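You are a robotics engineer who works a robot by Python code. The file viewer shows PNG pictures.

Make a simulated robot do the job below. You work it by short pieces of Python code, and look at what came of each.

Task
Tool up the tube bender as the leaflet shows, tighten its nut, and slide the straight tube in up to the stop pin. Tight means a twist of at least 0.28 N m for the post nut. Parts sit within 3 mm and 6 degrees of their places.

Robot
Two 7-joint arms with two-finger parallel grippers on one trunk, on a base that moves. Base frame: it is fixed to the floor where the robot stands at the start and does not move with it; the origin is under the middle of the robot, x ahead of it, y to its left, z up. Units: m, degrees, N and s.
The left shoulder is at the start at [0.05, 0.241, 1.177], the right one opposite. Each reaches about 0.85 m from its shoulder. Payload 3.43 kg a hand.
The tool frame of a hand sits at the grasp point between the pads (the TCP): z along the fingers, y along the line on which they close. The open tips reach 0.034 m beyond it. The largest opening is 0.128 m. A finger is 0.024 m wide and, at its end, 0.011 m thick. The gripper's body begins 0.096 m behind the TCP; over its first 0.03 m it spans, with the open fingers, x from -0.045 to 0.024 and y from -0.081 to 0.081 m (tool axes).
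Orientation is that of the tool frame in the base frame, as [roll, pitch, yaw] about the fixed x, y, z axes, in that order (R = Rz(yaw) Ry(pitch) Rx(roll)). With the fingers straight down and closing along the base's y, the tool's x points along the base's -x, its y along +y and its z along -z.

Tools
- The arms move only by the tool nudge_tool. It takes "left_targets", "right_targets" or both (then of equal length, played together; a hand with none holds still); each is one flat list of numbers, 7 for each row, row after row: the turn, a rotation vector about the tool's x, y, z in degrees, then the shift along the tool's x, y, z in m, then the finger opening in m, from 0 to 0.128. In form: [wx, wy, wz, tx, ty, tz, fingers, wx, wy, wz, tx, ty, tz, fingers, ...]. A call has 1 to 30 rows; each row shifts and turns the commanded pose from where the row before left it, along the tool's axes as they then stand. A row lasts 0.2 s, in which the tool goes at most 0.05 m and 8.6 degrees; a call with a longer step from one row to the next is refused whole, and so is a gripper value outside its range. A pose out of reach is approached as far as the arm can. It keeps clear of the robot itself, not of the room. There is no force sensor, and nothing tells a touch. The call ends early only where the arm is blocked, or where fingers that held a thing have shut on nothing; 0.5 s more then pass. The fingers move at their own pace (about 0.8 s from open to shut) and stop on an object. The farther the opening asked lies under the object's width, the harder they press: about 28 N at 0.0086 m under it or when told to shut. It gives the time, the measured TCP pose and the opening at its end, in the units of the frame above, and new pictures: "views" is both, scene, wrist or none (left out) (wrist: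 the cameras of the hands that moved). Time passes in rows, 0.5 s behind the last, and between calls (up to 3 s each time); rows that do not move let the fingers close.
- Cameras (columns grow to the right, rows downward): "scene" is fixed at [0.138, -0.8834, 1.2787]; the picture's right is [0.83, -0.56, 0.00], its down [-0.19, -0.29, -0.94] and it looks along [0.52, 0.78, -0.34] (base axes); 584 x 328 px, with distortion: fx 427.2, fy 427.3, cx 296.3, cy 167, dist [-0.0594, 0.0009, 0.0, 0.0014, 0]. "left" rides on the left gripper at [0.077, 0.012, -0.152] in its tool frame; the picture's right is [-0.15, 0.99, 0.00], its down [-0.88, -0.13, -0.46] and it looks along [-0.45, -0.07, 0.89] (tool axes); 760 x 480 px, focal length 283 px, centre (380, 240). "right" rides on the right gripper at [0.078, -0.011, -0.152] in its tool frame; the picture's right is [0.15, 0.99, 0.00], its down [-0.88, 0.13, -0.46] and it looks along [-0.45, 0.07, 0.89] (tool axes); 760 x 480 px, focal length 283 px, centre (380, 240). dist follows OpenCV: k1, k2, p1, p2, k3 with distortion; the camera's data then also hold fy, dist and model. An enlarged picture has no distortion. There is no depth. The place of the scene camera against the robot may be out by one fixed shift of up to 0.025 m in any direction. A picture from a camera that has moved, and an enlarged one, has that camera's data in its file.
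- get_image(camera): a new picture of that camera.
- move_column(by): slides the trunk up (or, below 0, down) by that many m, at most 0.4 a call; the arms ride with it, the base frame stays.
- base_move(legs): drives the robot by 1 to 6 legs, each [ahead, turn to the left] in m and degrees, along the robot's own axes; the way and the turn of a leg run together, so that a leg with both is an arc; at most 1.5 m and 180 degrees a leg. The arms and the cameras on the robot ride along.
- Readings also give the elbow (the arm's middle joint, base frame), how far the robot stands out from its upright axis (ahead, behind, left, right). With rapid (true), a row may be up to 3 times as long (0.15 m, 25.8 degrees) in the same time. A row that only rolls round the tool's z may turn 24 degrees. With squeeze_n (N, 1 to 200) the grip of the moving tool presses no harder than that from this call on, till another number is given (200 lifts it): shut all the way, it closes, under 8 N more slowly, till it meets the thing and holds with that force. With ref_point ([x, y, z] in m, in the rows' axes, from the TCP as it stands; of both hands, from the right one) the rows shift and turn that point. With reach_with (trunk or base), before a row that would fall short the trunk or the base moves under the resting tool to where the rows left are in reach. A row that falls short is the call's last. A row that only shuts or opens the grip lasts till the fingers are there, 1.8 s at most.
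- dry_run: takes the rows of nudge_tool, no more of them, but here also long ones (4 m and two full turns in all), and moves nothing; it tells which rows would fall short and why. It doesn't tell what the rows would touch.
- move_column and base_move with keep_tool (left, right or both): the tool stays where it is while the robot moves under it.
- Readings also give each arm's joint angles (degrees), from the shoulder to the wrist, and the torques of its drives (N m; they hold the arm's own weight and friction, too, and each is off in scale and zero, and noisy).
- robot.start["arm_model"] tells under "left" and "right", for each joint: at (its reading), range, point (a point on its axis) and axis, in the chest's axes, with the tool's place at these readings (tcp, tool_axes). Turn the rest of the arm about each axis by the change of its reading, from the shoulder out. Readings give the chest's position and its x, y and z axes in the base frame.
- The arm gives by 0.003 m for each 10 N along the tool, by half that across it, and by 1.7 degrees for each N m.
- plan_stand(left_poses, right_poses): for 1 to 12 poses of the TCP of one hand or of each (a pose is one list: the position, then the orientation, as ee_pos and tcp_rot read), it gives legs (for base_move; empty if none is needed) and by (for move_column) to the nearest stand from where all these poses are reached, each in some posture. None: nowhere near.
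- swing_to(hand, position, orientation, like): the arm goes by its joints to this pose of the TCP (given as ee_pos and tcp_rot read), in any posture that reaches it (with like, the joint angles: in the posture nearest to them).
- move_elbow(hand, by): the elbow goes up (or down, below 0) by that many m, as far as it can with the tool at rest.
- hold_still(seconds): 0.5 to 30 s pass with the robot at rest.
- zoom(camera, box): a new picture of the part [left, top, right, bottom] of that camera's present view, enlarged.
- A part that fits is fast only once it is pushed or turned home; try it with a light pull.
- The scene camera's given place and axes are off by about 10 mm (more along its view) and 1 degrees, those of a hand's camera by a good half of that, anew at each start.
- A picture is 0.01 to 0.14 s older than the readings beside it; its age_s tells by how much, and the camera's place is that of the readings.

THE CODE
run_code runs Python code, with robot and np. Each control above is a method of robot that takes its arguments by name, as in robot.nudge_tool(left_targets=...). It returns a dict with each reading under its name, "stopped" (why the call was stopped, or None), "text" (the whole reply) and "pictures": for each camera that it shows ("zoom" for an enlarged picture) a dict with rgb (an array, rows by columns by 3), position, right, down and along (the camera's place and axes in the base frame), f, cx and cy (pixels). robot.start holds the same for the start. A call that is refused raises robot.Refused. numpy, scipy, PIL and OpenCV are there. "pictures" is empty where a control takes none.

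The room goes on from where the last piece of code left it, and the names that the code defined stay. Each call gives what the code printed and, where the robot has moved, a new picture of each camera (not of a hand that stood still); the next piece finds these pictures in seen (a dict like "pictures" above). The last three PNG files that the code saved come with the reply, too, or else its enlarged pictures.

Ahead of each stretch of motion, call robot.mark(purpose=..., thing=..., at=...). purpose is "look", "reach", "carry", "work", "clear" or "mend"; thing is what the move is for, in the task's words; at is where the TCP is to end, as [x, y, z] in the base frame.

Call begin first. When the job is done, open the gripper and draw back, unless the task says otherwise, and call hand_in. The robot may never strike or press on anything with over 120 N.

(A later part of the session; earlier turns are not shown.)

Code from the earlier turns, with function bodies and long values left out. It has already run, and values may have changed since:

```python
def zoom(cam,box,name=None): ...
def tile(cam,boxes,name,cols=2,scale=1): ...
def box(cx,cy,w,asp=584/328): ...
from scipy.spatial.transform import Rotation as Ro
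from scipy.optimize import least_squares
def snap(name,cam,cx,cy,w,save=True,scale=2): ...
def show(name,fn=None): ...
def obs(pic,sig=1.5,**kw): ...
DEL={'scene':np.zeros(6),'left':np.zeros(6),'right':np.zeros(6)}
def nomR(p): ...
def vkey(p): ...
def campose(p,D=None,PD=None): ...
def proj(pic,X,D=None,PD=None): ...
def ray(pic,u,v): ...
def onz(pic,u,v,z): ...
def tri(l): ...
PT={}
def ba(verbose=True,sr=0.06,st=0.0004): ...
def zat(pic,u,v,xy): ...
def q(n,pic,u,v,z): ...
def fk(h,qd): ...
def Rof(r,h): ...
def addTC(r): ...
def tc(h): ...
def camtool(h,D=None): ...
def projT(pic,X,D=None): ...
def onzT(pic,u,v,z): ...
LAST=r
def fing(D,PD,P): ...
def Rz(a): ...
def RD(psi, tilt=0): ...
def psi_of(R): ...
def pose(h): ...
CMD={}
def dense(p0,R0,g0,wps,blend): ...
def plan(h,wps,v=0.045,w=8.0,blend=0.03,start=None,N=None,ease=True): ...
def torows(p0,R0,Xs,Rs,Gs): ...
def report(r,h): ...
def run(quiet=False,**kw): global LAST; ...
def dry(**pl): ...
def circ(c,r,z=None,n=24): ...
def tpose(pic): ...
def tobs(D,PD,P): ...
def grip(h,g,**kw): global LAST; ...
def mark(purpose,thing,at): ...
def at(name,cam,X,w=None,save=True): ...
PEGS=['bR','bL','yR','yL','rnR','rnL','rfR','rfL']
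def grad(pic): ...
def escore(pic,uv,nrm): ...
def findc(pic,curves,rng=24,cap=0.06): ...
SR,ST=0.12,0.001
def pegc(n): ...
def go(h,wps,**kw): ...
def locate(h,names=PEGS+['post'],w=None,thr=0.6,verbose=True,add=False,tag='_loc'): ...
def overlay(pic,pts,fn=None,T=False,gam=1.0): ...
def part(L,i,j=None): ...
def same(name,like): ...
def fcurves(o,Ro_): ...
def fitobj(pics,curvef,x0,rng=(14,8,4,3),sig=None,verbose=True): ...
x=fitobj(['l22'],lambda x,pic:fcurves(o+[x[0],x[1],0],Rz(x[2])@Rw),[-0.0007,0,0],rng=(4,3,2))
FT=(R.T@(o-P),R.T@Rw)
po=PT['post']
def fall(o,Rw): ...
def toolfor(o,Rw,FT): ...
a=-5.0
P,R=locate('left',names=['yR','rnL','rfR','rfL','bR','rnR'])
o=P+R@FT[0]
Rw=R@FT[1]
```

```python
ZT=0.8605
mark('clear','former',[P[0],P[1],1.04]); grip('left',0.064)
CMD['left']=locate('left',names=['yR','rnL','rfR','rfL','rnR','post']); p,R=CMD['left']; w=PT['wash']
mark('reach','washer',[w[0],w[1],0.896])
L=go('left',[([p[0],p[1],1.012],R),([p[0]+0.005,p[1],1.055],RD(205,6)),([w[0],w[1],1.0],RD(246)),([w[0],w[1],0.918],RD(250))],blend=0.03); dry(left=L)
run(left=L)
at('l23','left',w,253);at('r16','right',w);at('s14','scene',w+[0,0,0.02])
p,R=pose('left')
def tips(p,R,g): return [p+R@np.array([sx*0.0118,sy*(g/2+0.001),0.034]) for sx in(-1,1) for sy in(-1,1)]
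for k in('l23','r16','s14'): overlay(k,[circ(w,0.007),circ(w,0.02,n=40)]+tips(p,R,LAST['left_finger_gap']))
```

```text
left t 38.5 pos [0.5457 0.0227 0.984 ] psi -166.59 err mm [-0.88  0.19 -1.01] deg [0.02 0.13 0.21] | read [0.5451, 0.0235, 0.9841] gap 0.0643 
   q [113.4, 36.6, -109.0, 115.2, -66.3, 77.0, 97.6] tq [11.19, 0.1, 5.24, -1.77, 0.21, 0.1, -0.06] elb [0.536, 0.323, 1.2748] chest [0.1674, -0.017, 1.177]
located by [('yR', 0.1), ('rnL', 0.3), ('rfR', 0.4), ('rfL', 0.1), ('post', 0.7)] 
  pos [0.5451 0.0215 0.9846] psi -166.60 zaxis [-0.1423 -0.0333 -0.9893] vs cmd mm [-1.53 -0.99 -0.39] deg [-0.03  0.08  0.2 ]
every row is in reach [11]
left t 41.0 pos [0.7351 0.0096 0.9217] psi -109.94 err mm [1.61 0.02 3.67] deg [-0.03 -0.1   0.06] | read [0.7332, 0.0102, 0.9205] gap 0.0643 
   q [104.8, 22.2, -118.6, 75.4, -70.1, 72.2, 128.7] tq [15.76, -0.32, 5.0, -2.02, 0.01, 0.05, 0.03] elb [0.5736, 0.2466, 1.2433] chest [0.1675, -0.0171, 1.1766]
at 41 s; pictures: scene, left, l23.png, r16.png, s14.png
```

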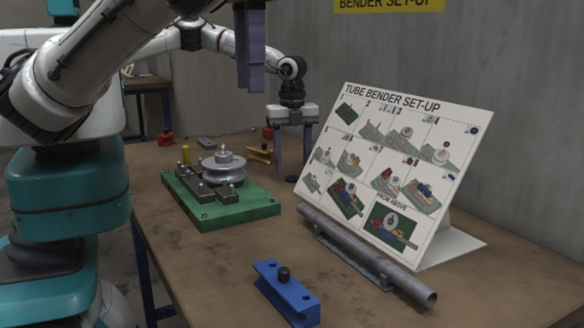

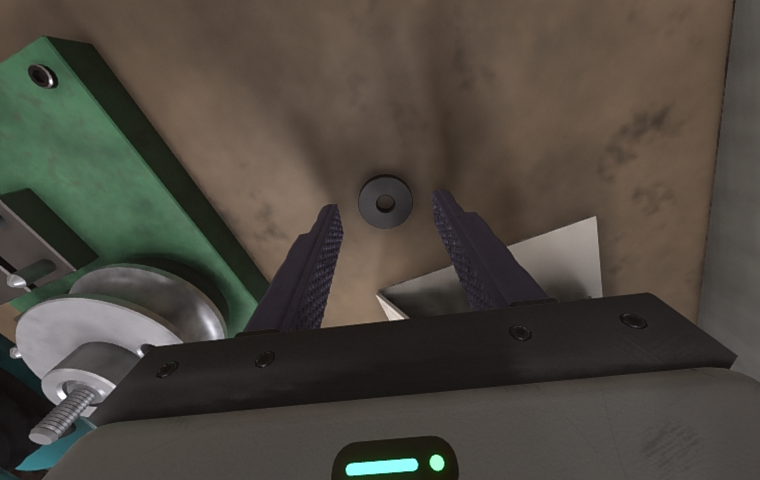

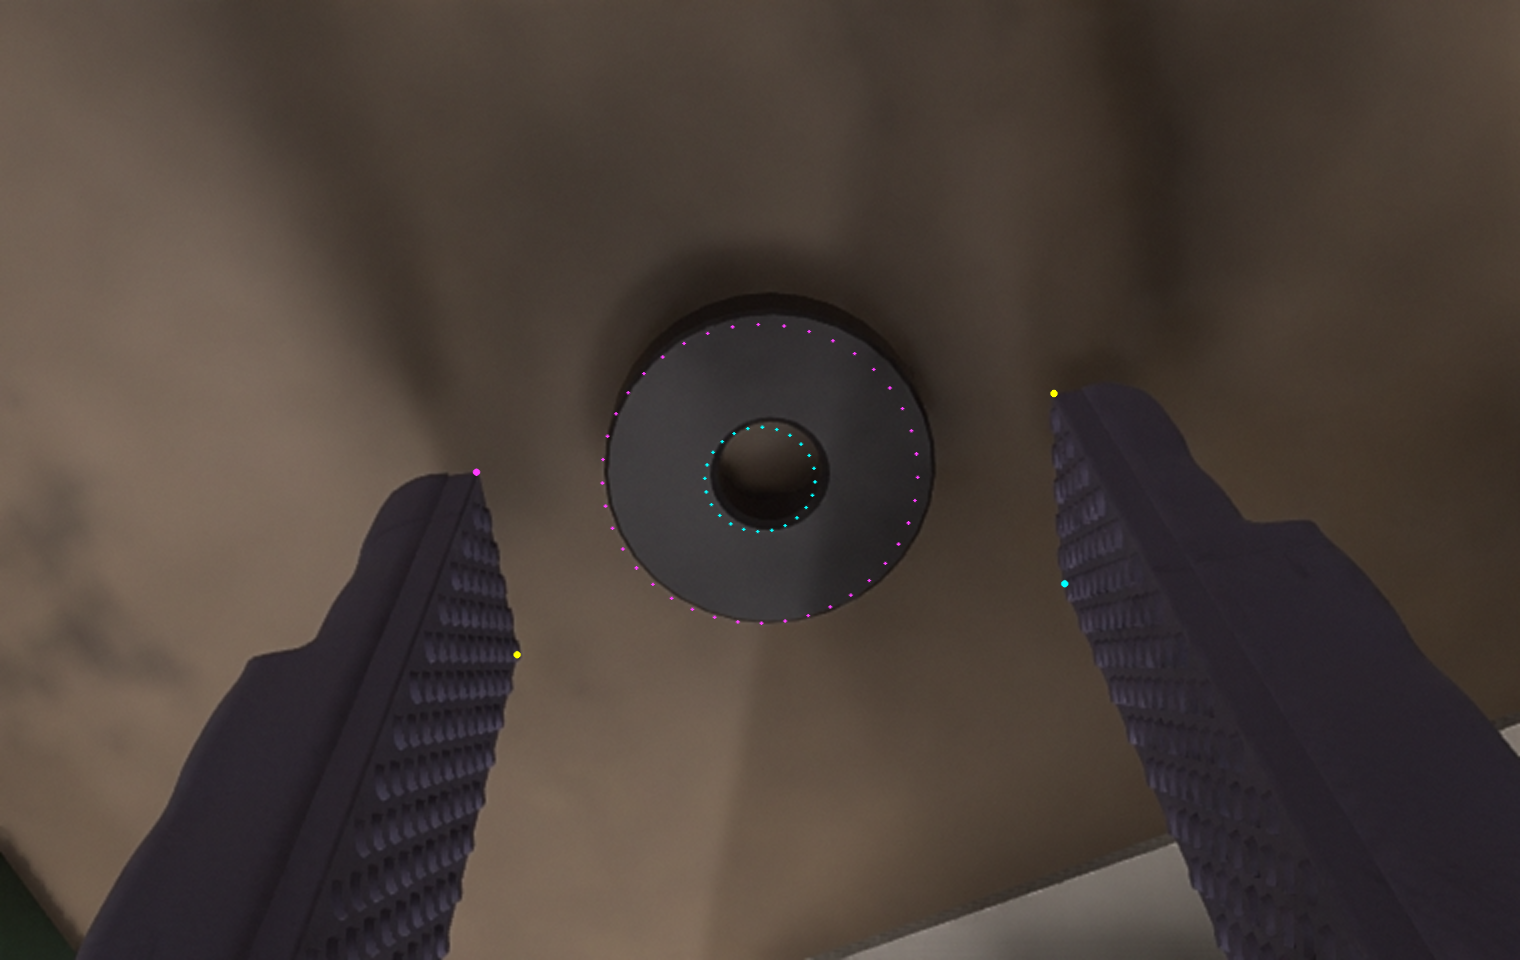

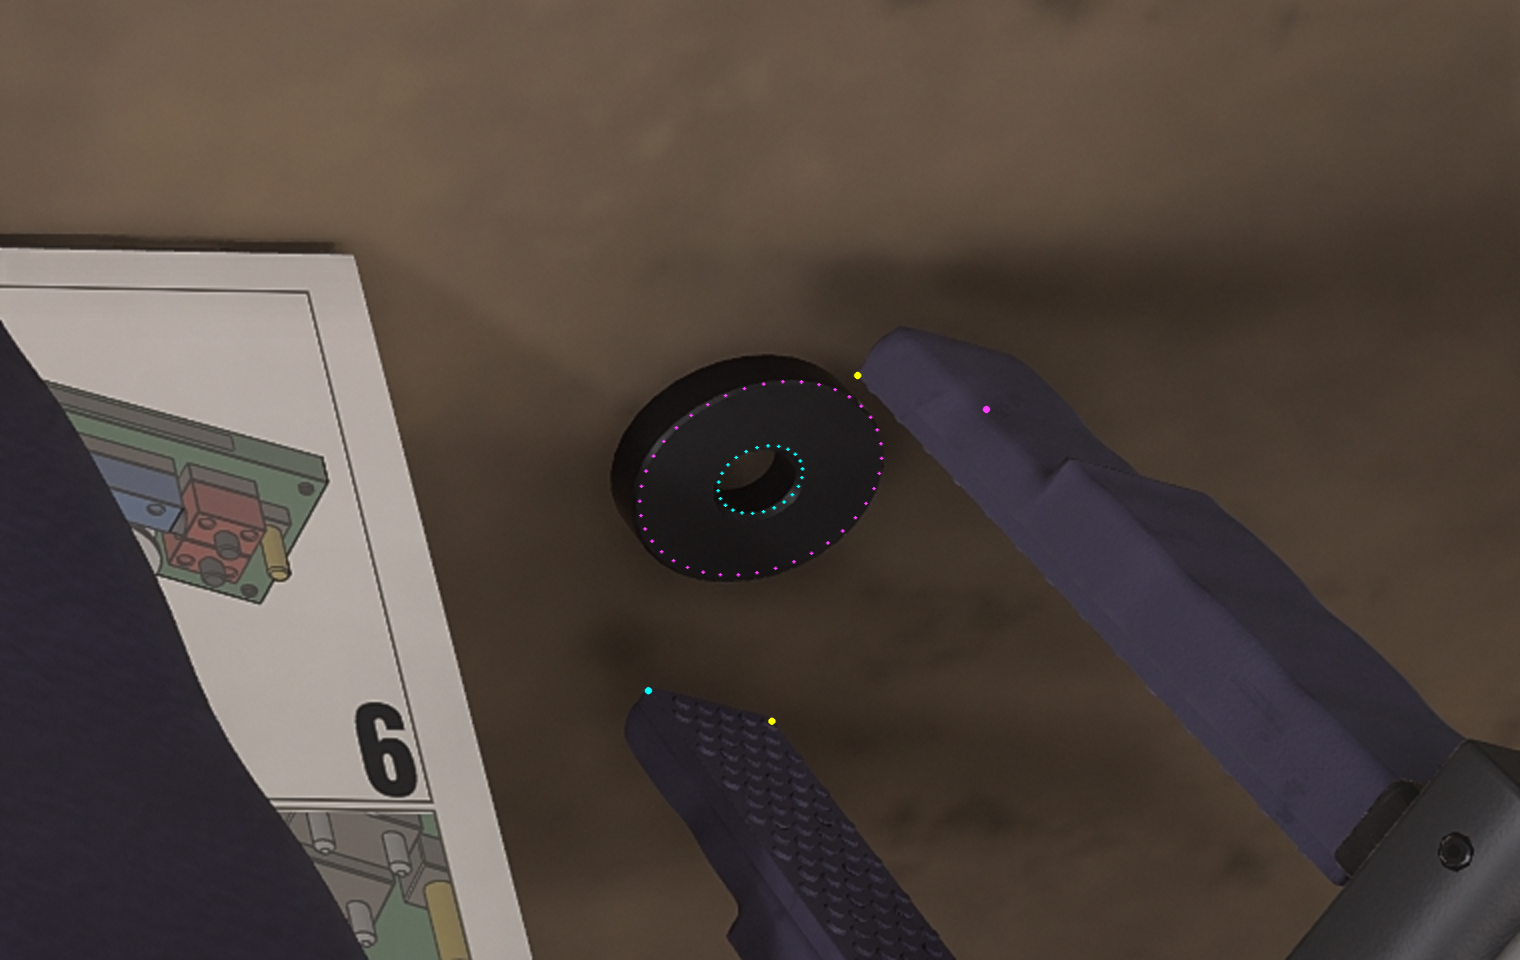

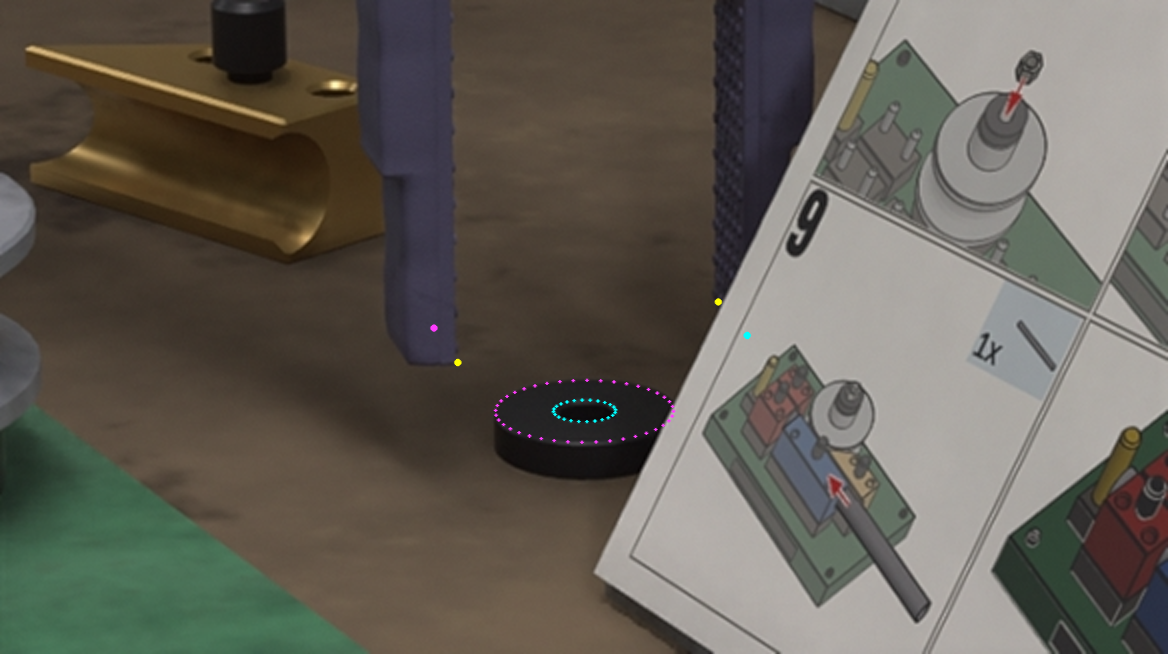

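```python
d=w-onz('l23',770,475,w[2]); CMD['left']=(p+d-[0,0,0.0003],R); print(CMD['left'][0])
run(left=go('left',[([w[0],w[1],0.8962],RD(250),0.054)],v=0.012)); grip('left',0.0)
at('l24','left',w,200);at('s14','scene',w+[0,0,0.02])
```

```text
[0.7337 0.0095 0.9214]
left t 42.1 pos [0.7342 0.0097 0.895 ] psi -110.44 err mm [ 0.76  0.16 -1.24] deg [ 0.05  0.03 -0.44] | read [0.7329, 0.0092, 0.8927] gap 0.0552 
   q [102.1, 21.7, -119.4, 75.0, -71.6, 69.6, 128.6] tq [14.28, 0.64, 4.57, -1.84, -0.08, 0.02, 0.03] elb [0.5723, 0.2441, 1.2276] chest [0.1672, -0.0171, 1.1766]
left t 43.3 pos [0.7341 0.0102 0.8956] psi -110.29 err mm [ 0.59  0.61 -0.62] deg [ 0.11  0.16 -0.29] | read [0.7328, 0.009, 0.893] gap 0.0408 
   q [102.0, 21.6, -119.3, 74.6, -71.4, 69.9, 128.5] tq [14.82, 0.51, 4.67, -1.72, 0.15, -0.05, -0.04] elb [0.5724, 0.241, 1.2279] chest [0.1672, -0.0171, 1.1766]
at 43 s; pictures: scene, left, l24.png, s14.png
```

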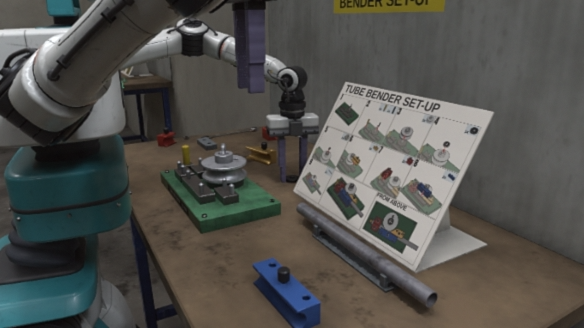

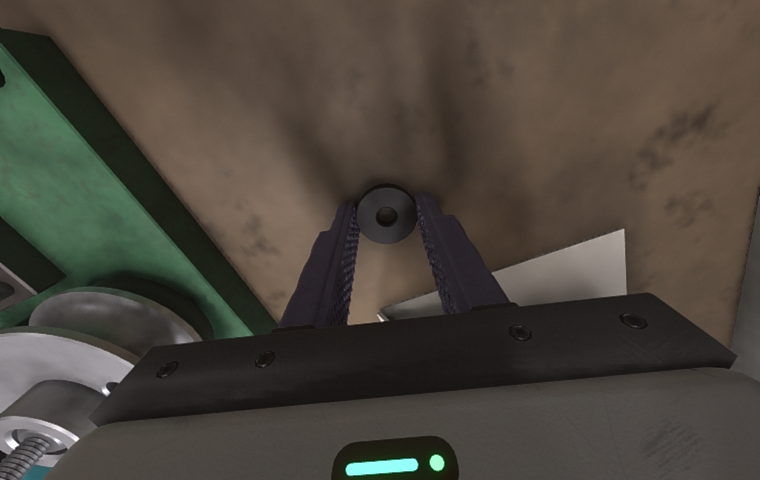

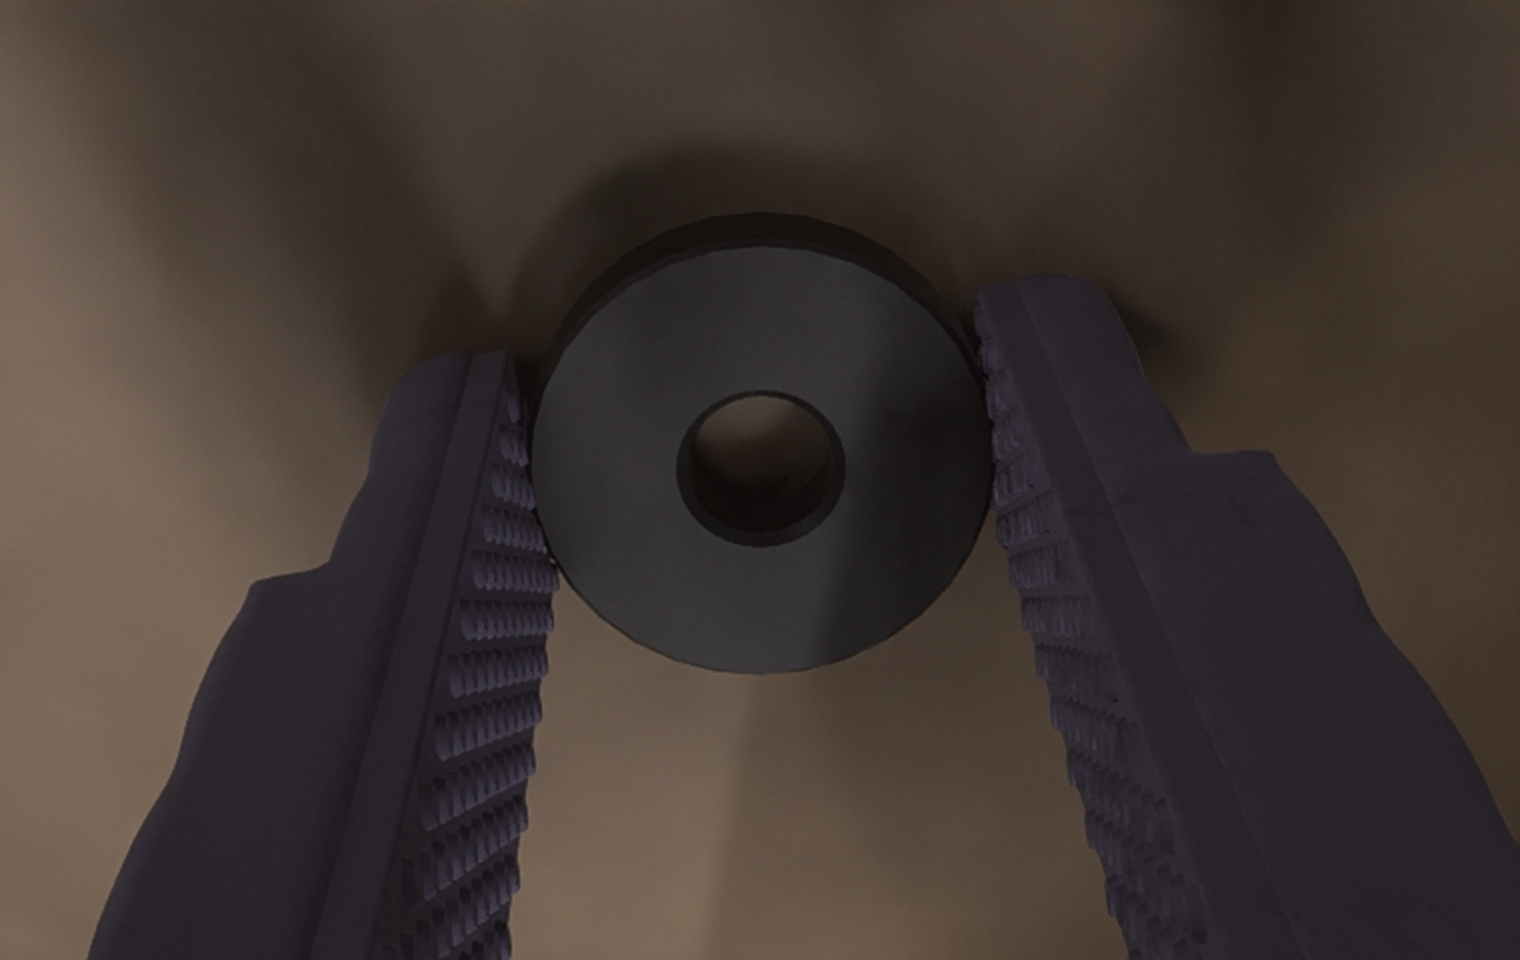

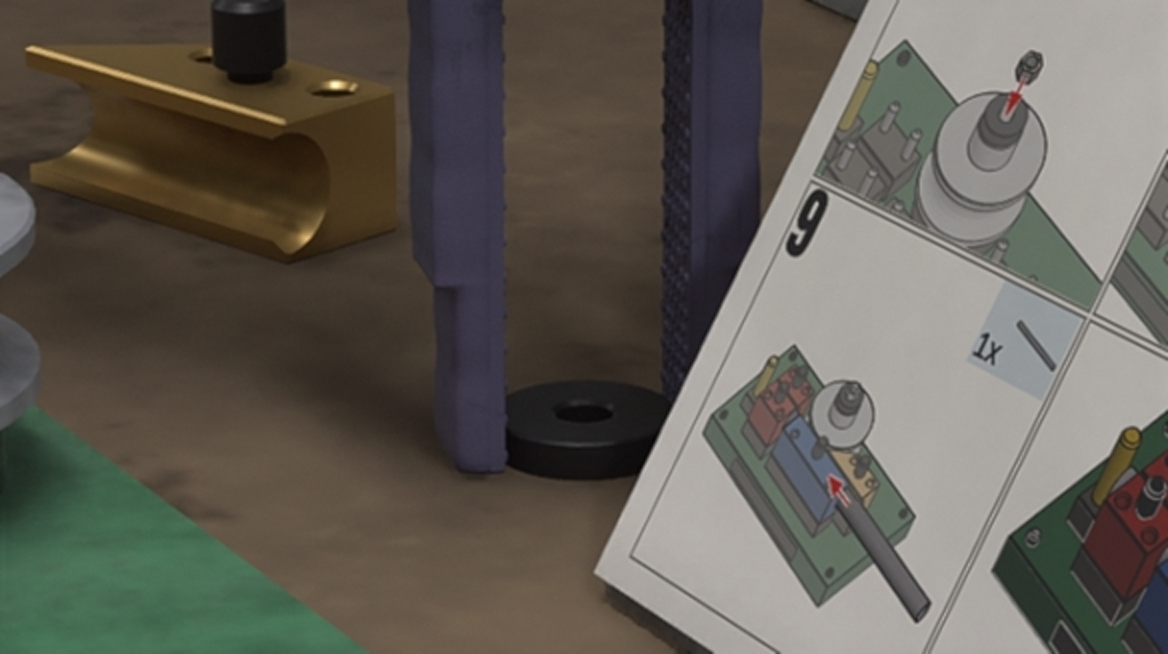

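```python
p,R=CMD['left']; mark('carry','washer',[po[0],po[1],1.002])
L=go('left',[(p+[0,0,0.03],R),([0.66,0.015,1.045],RD(250)),([po[0],po[1],1.05],RD(250)),([po[0],po[1],1.034],RD(250))],blend=0.04); dry(left=L)
run(left=L)
P,R=locate('left',names=PEGS,add=True,tag='D')
same('l25','l24')
def wc(o,Rw): return [o+circ([0,0,0],0.0075,n=30)@Rw.T,o+circ([0,0,0],0.0205,n=50)@Rw.T]
o=P+R@onzT('l24',761,470,0.0265); print(o)
at('s15','scene',po);at('r17','right',po); locate('right',names=PEGS)
for k in('l25','s15','r17'): overlay(k,wc(o,np.eye(3))+[circ(po,0.005)],gam=0.7)
```

```text
every row is in reach [8]
left t 45.3 pos [0.5426 0.0208 1.0306] psi -110.36 err mm [ 0.12 -0.7  -3.42] deg [ 0.05  0.2  -0.36] | read [0.5432, 0.0202, 1.0313] gap 0.0408 
   q [126.7, 33.3, -112.6, 118.9, -63.2, 75.8, 157.8] tq [10.52, -0.51, 5.06, -3.26, 0.1, 0.09, -0.06] elb [0.5156, 0.3131, 1.331] chest [0.1677, -0.0171, 1.1775]
located by [('bL', 0.2), ('yR', 0.2), ('yL', 0.1), ('rnR', 0.0), ('rnL', 0.5), ('rfR', 0.4), ('rfL', 0.7)] 
  pos [0.5426 0.02   1.0311] psi -110.28 zaxis [-0.0039  0.0006 -1.    ] vs cmd mm [ 0.11 -1.54 -2.91] deg [ 0.03  0.22 -0.28]
[0.5425 0.0201 1.0046]
located by [('bR', 0.2), ('bL', 0.5), ('yR', 0.2), ('yL', 0.4), ('rnR', 0.4), ('rnL', 0.5), ('rfR', 0.2), ('rfL', 0.6)] 
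  pos [ 0.4515 -0.2923  1.1985] psi -11.88 zaxis [-0.0017  0.0032 -1.    ] vs cmd mm [ 1.53 -2.26 -1.54] deg [0.18 0.1  0.12]
at 45 s; pictures: scene, left, l25.png, s15.png, r17.png
```

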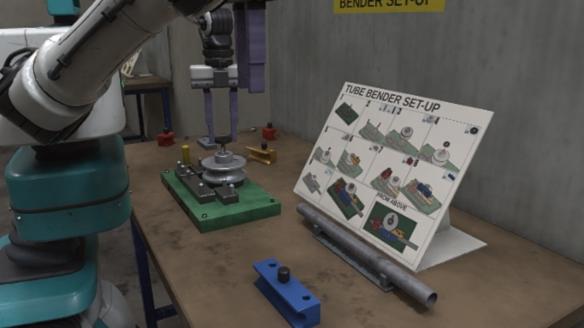

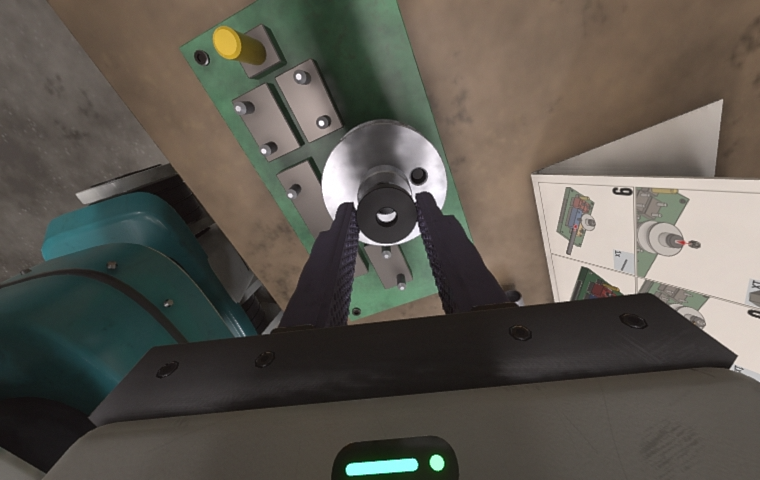

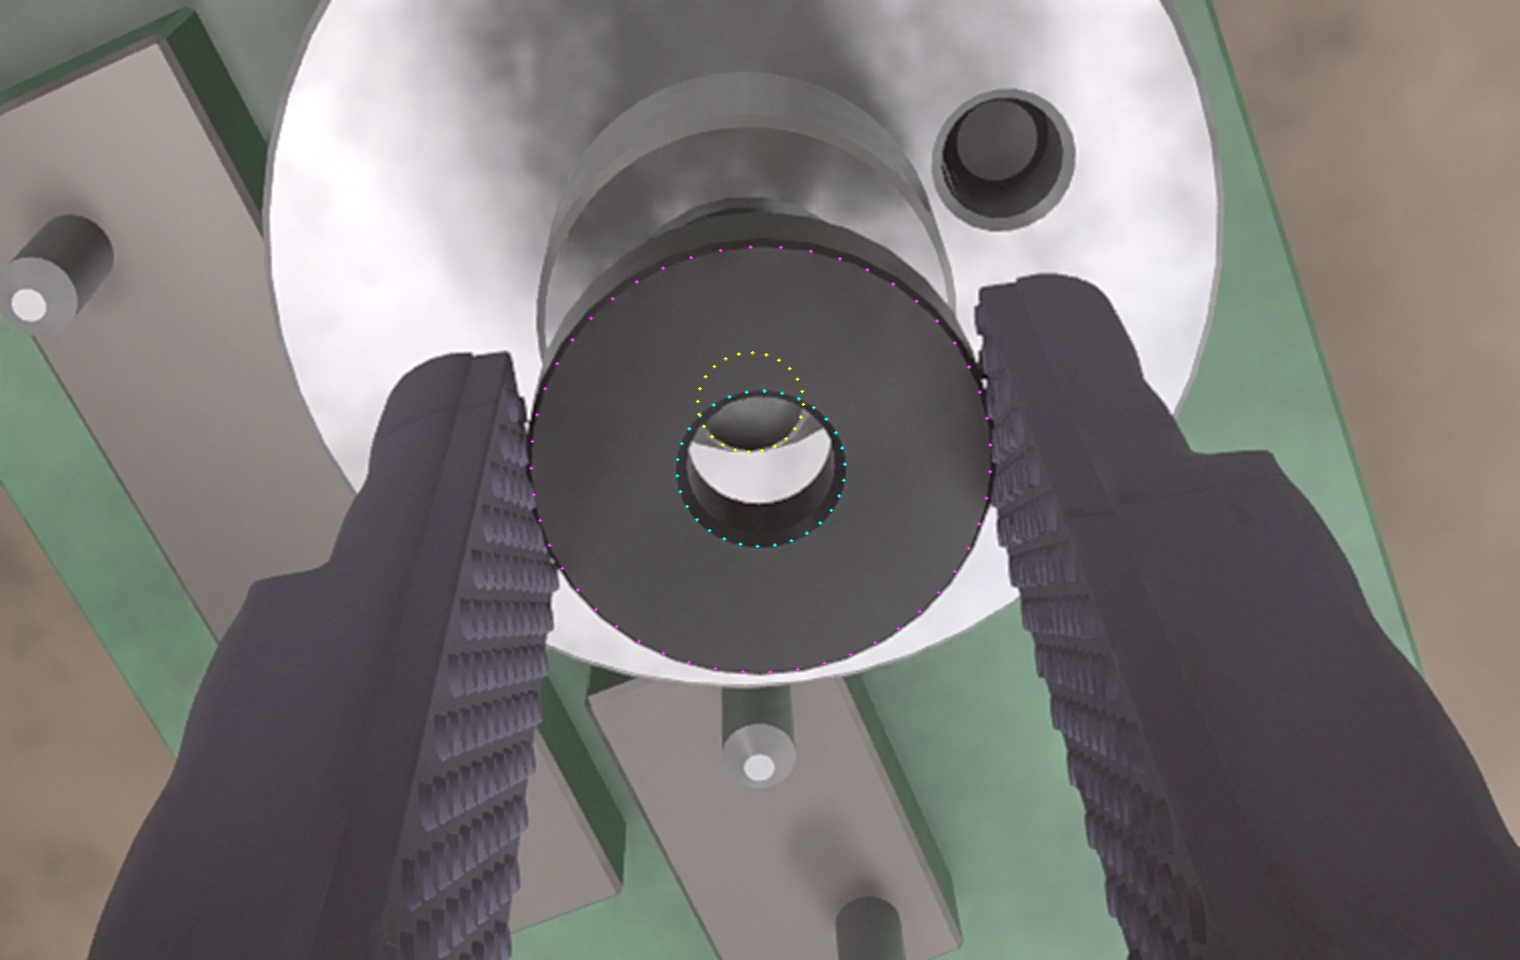

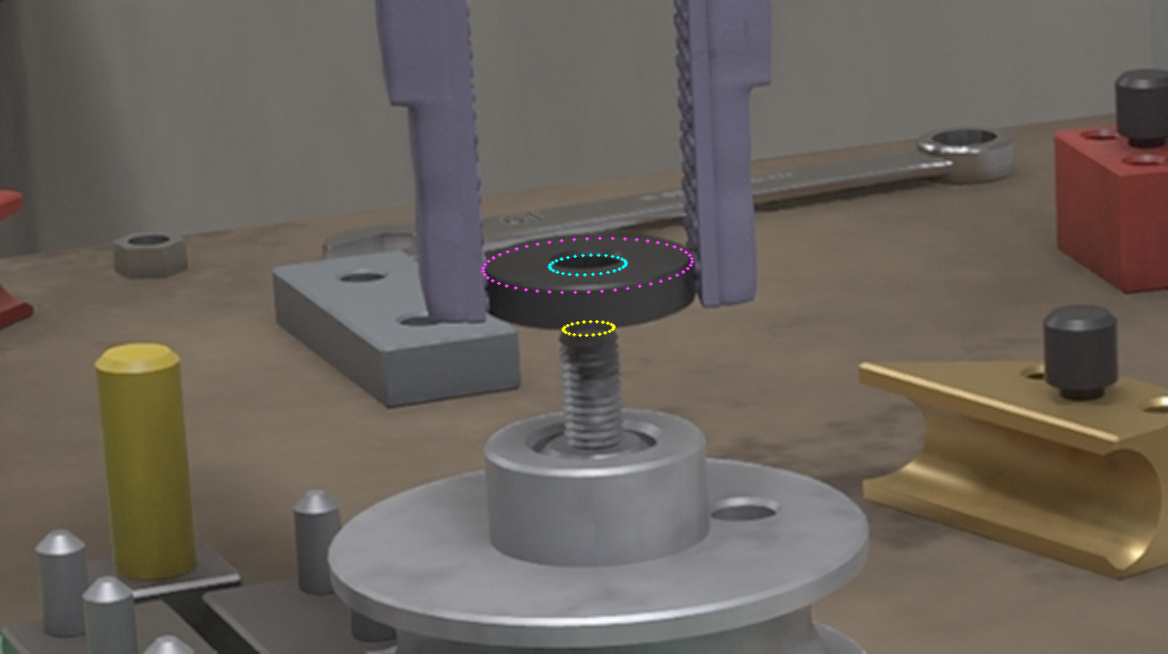

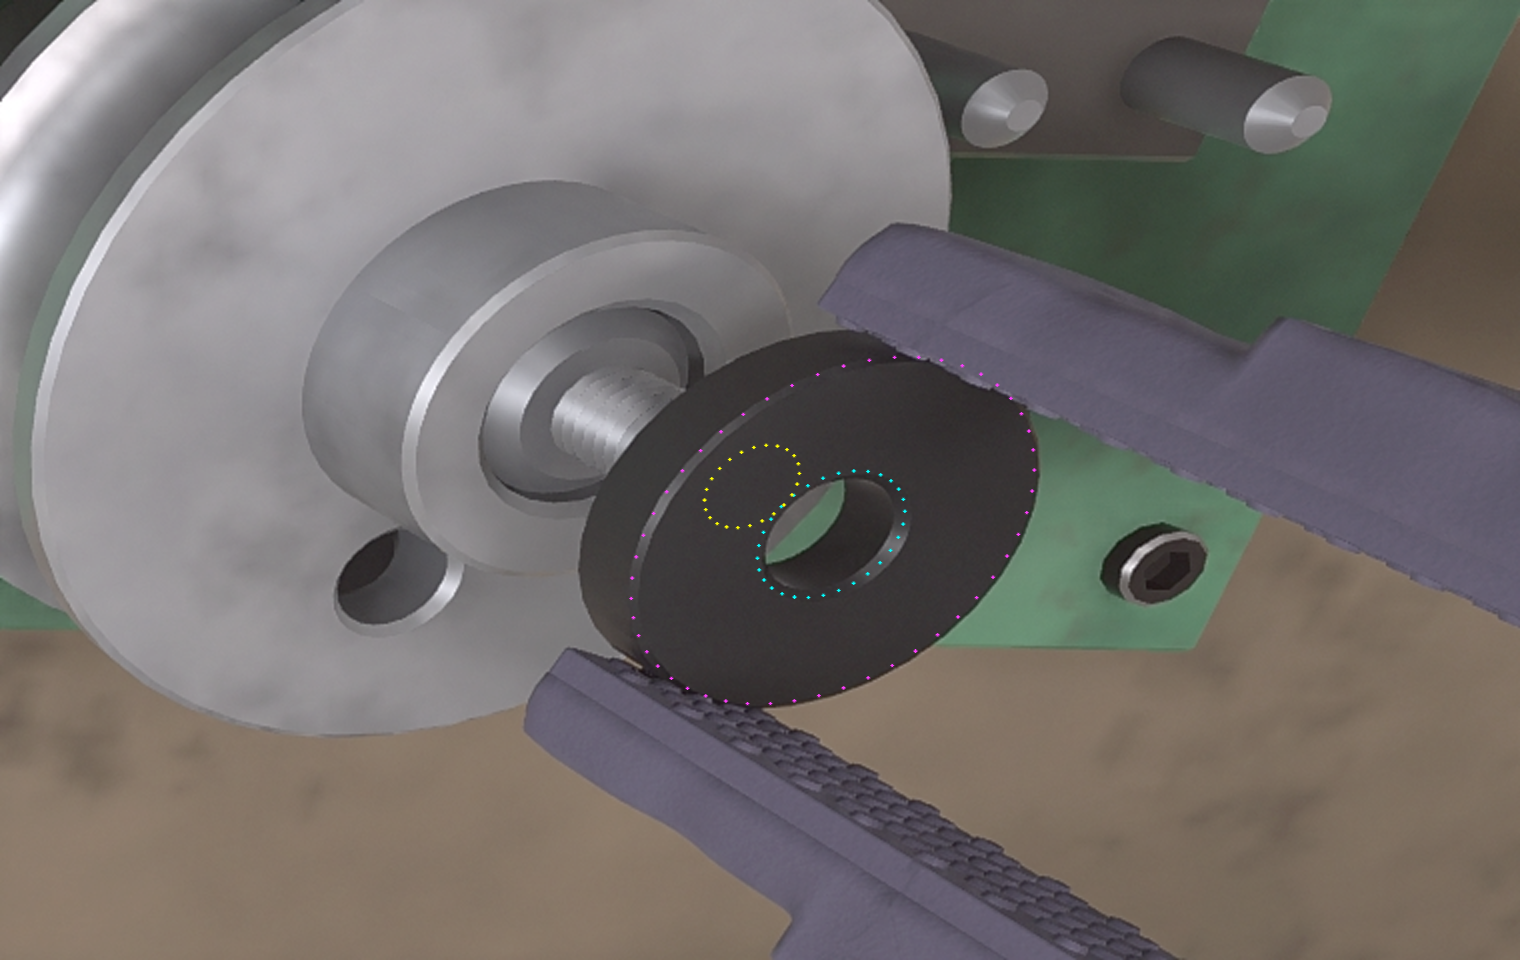

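```python
CMD['left']=(P,R); t=P+[-0.0002,0.0013,0]
run(left=go('left',[(t-[0,0,0.002],RD(250)),(t-[0,0,0.029],RD(250))],v=0.007,blend=0.001))
P,R=locate('left',names=PEGS); o=P+R@onzT('l24',761,470,0.0265); print(o)
at('s15','scene',po); overlay('s15',wc(o,np.eye(3)),gam=0.7);
```

```text
left t 46.8 pos [0.543  0.0228 1.0024] psi -109.87 err mm [0.65 1.5  0.35] deg [-0.11 -0.3   0.13] | read [0.5433, 0.024, 1.0025] gap 0.0408 
   q [125.3, 33.0, -116.1, 120.9, -67.0, 71.4, 159.5] tq [10.33, 0.59, 3.86, -2.1, -0.06, 0.95, 0.0] elb [0.5195, 0.3126, 1.3252] chest [0.1674, -0.0174, 1.1772]
located by [('bL', 0.2), ('yR', 0.5), ('yL', 0.3), ('rnR', 0.3), ('rnL', 0.2), ('rfR', 0.6), ('rfL', 0.7)] 
  pos [0.5427 0.022  1.0031] psi -109.92 zaxis [ 0.0051 -0.0023 -1.    ] vs cmd mm [0.33 0.72 1.  ] deg [-0.13 -0.29  0.08]
[0.5429 0.0221 0.9766]
at 47 s; pictures: scene, left, s15.png
```

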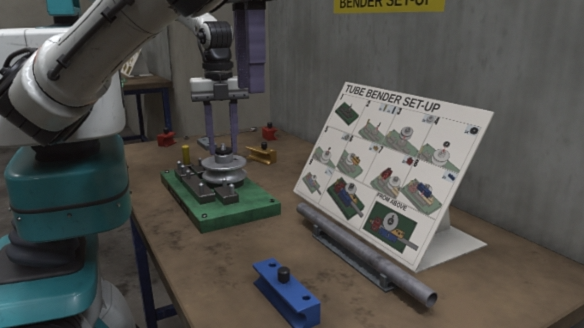

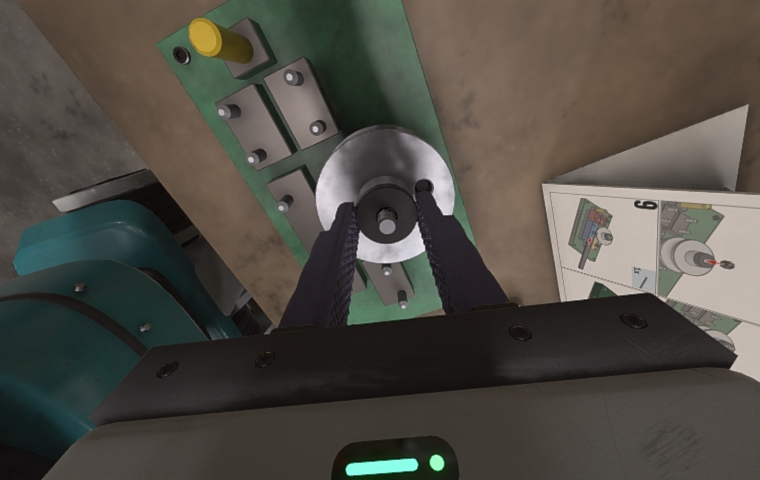

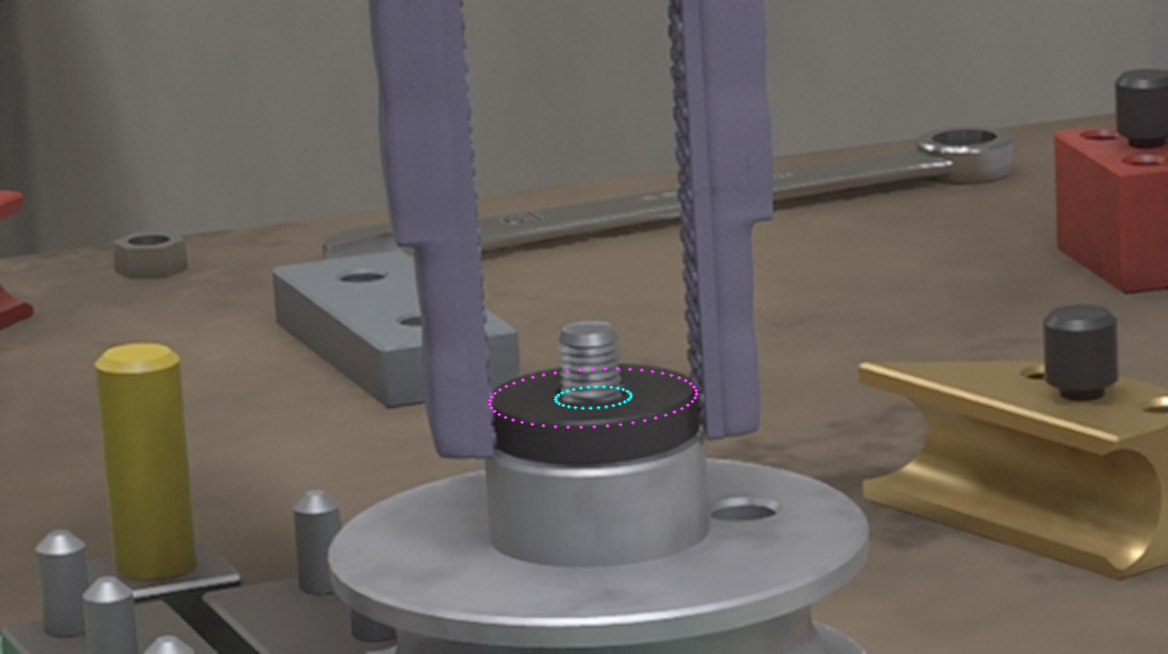

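```python
print(onz('l6',1490,158,0.869),onz('l6',1360,215,0.869))
mark('clear','washer',[P[0],P[1],1.05]); grip('left',0.058)
CMD['left']=locate('left'); p,R=CMD['left']; n=PT['nut']
mark('reach','post nut',[n[0],n[1],0.896])
L=go('left',[([p[0],p[1],1.02],R),([p[0],p[1],1.05],R),([0.58,0.2,1.04],RD(257),0.036),([n[0],n[1],0.99],RD(272.2)),([n[0],n[1],0.918],RD(272.2))],blend=0.03); dry(left=L)
run(left=L)
at('l26','left',n,253);at('s16','scene',n+[0,0,0.02])
p,R=pose('left')
for k in('l26','s16'): overlay(k,[circ(n,0.006)]+tips(p,R,LAST['left_finger_gap']))
```

```text
[0.7015 0.5524 0.869 ] [0.7063 0.5319 0.869 ]
left t 47.6 pos [0.5441 0.0233 1.0042] psi -109.82 err mm [1.73 1.96 2.14] deg [-0.19 -0.31  0.18] | read [0.5443, 0.0223, 1.0022] gap 0.0577 
   q [125.3, 33.1, -116.2, 120.9, -67.0, 71.5, 159.4] tq [11.07, -0.96, 4.88, -2.44, -0.01, 0.07, 0.04] elb [0.5168, 0.3126, 1.3243] chest [0.1674, -0.0171, 1.1771]
located by [('bR', 0.2), ('bL', 0.2), ('yR', 0.4), ('yL', 0.2), ('rnR', 0.3), ('rnL', 0.2), ('rfR', 0.4), ('rfL', 0.3), ('post', 0.1)] 
  pos [0.5431 0.0232 1.0027] psi -109.88 zaxis [ 0.0052 -0.0024 -1.    ] vs cmd mm [0.72 1.96 0.6 ] deg [-0.14 -0.3   0.12]
every row is in reach [17]
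left t 51.4 pos [0.6575 0.5839 0.9166] psi -87.86 err mm [ 0.24  0.7  -1.43] deg [ 0.14  0.35 -0.06] | read [0.6578, 0.5847, 0.9168] gap 0.0359 
   q [114.0, 85.8, -122.1, 62.1, -84.8, 83.7, 79.7] tq [6.88, -6.51, 5.4, -0.77, -0.06, 0.0, 0.03] elb [0.3719, 0.5048, 1.1845] chest [0.1676, -0.0179, 1.1776]
at 51 s; pictures: scene, left, l26.png, s16.png
```

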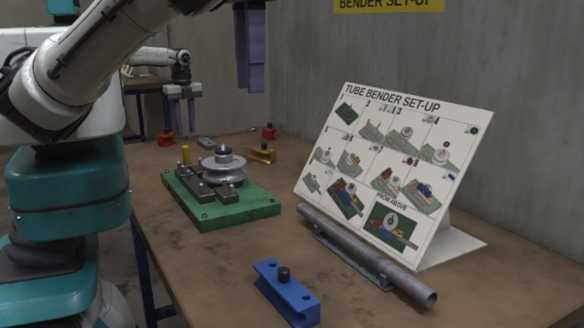

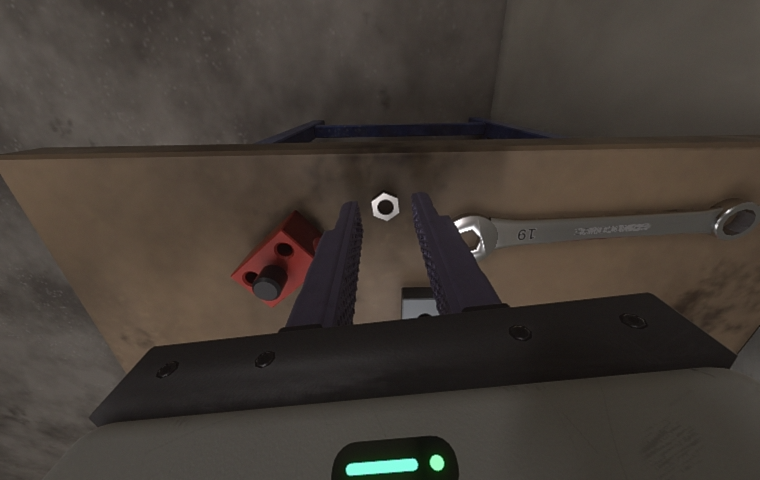

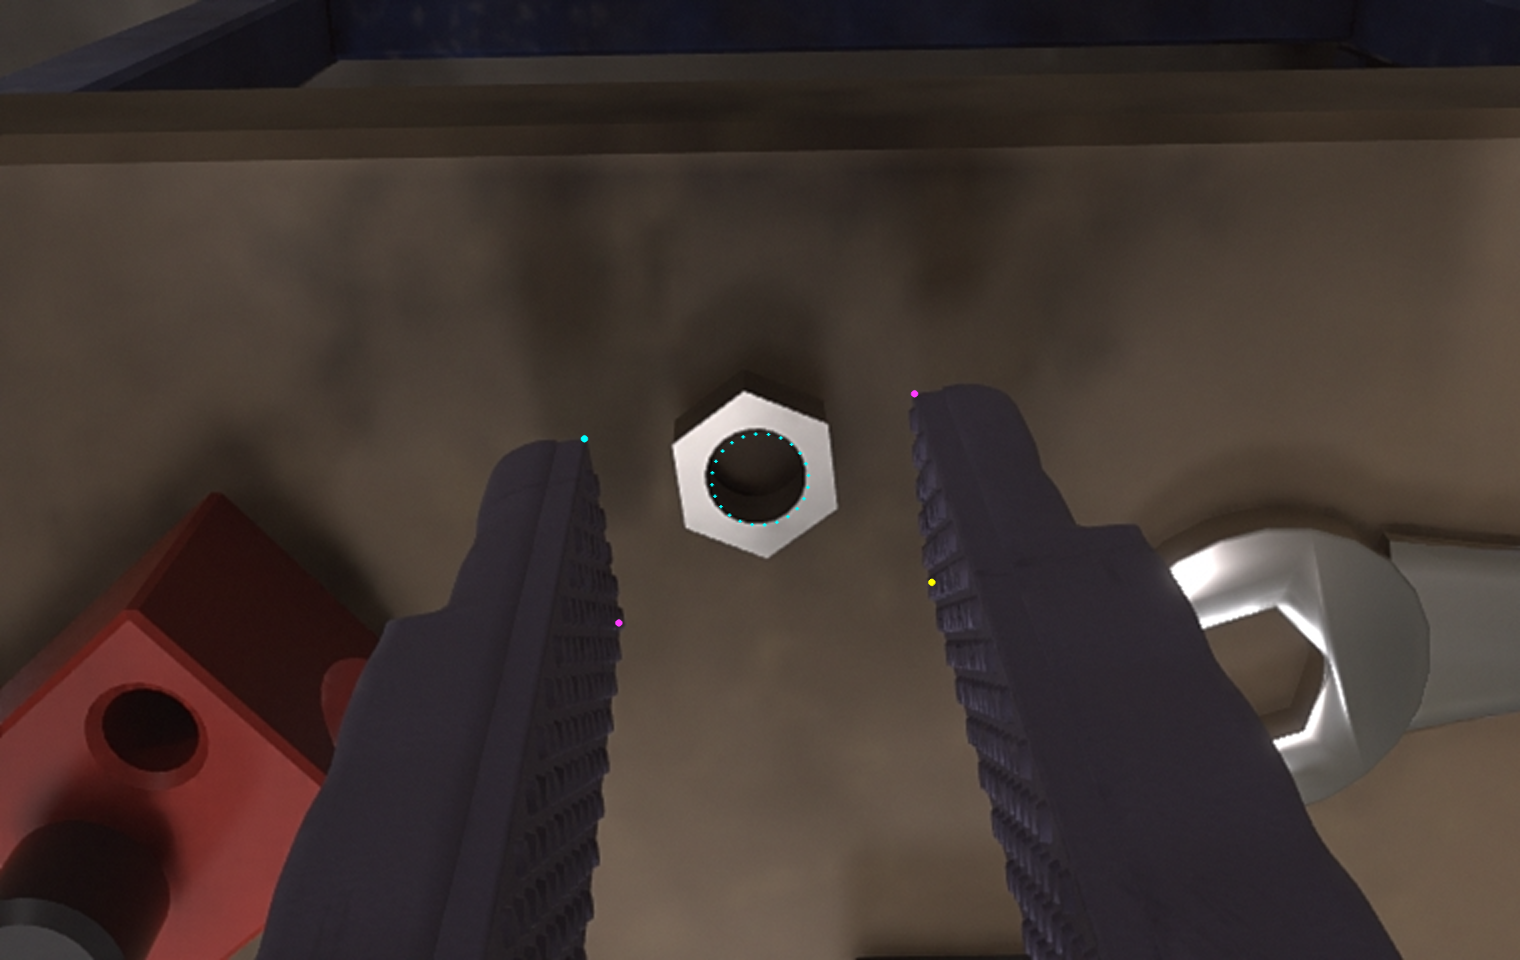

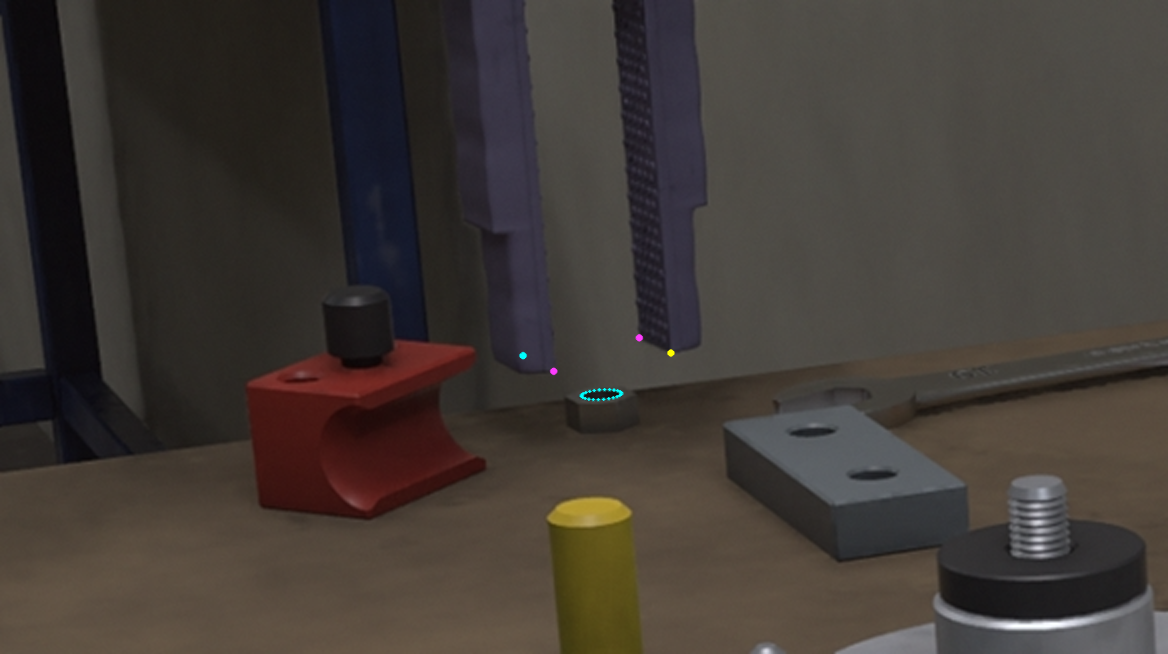

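```python
snap('l27','left',605,230,310,save=False);snap('l28','left',280,260,170,save=False)
d=n-onz('l26',756,477,n[2]); CMD['left']=(p+d,R); print(CMD['left'][0])
run(left=go('left',[([n[0],n[1],0.8968],RD(272.2),0.032)],v=0.012)); grip('left',0.0)
at('l29','left',n);at('s16','scene',n+[0,0,0.02]);show('l27')
```

```text
[0.6579 0.5834 0.9166]
left t 52.3 pos [0.6571 0.5849 0.8985] psi -87.85 err mm [-0.08  1.67  1.75] deg [-0.06 -0.2  -0.05] | read [0.6573, 0.5837, 0.8967] gap 0.0319 
   q [111.2, 85.8, -123.0, 62.0, -82.8, 80.0, 79.3] tq [6.91, -6.51, 5.13, -1.25, 0.01, 0.14, 0.0] elb [0.3698, 0.5015, 1.1805] chest [0.1676, -0.0179, 1.1776]
left t 52.9 pos [0.6573 0.5849 0.8986] psi -87.85 err mm [0.06 1.67 1.85] deg [-0.06 -0.21 -0.05] | read [0.6574, 0.5837, 0.8968] gap 0.0181 
   q [111.2, 85.8, -123.0, 62.0, -82.8, 80.1, 79.3] tq [6.12, -6.32, 5.12, -1.11, 0.03, 0.08, -0.01] elb [0.3698, 0.5015, 1.1805] chest [0.1676, -0.0179, 1.1776]
at 53 s; pictures: scene, left, l29.png, s16.png, l27.png
```

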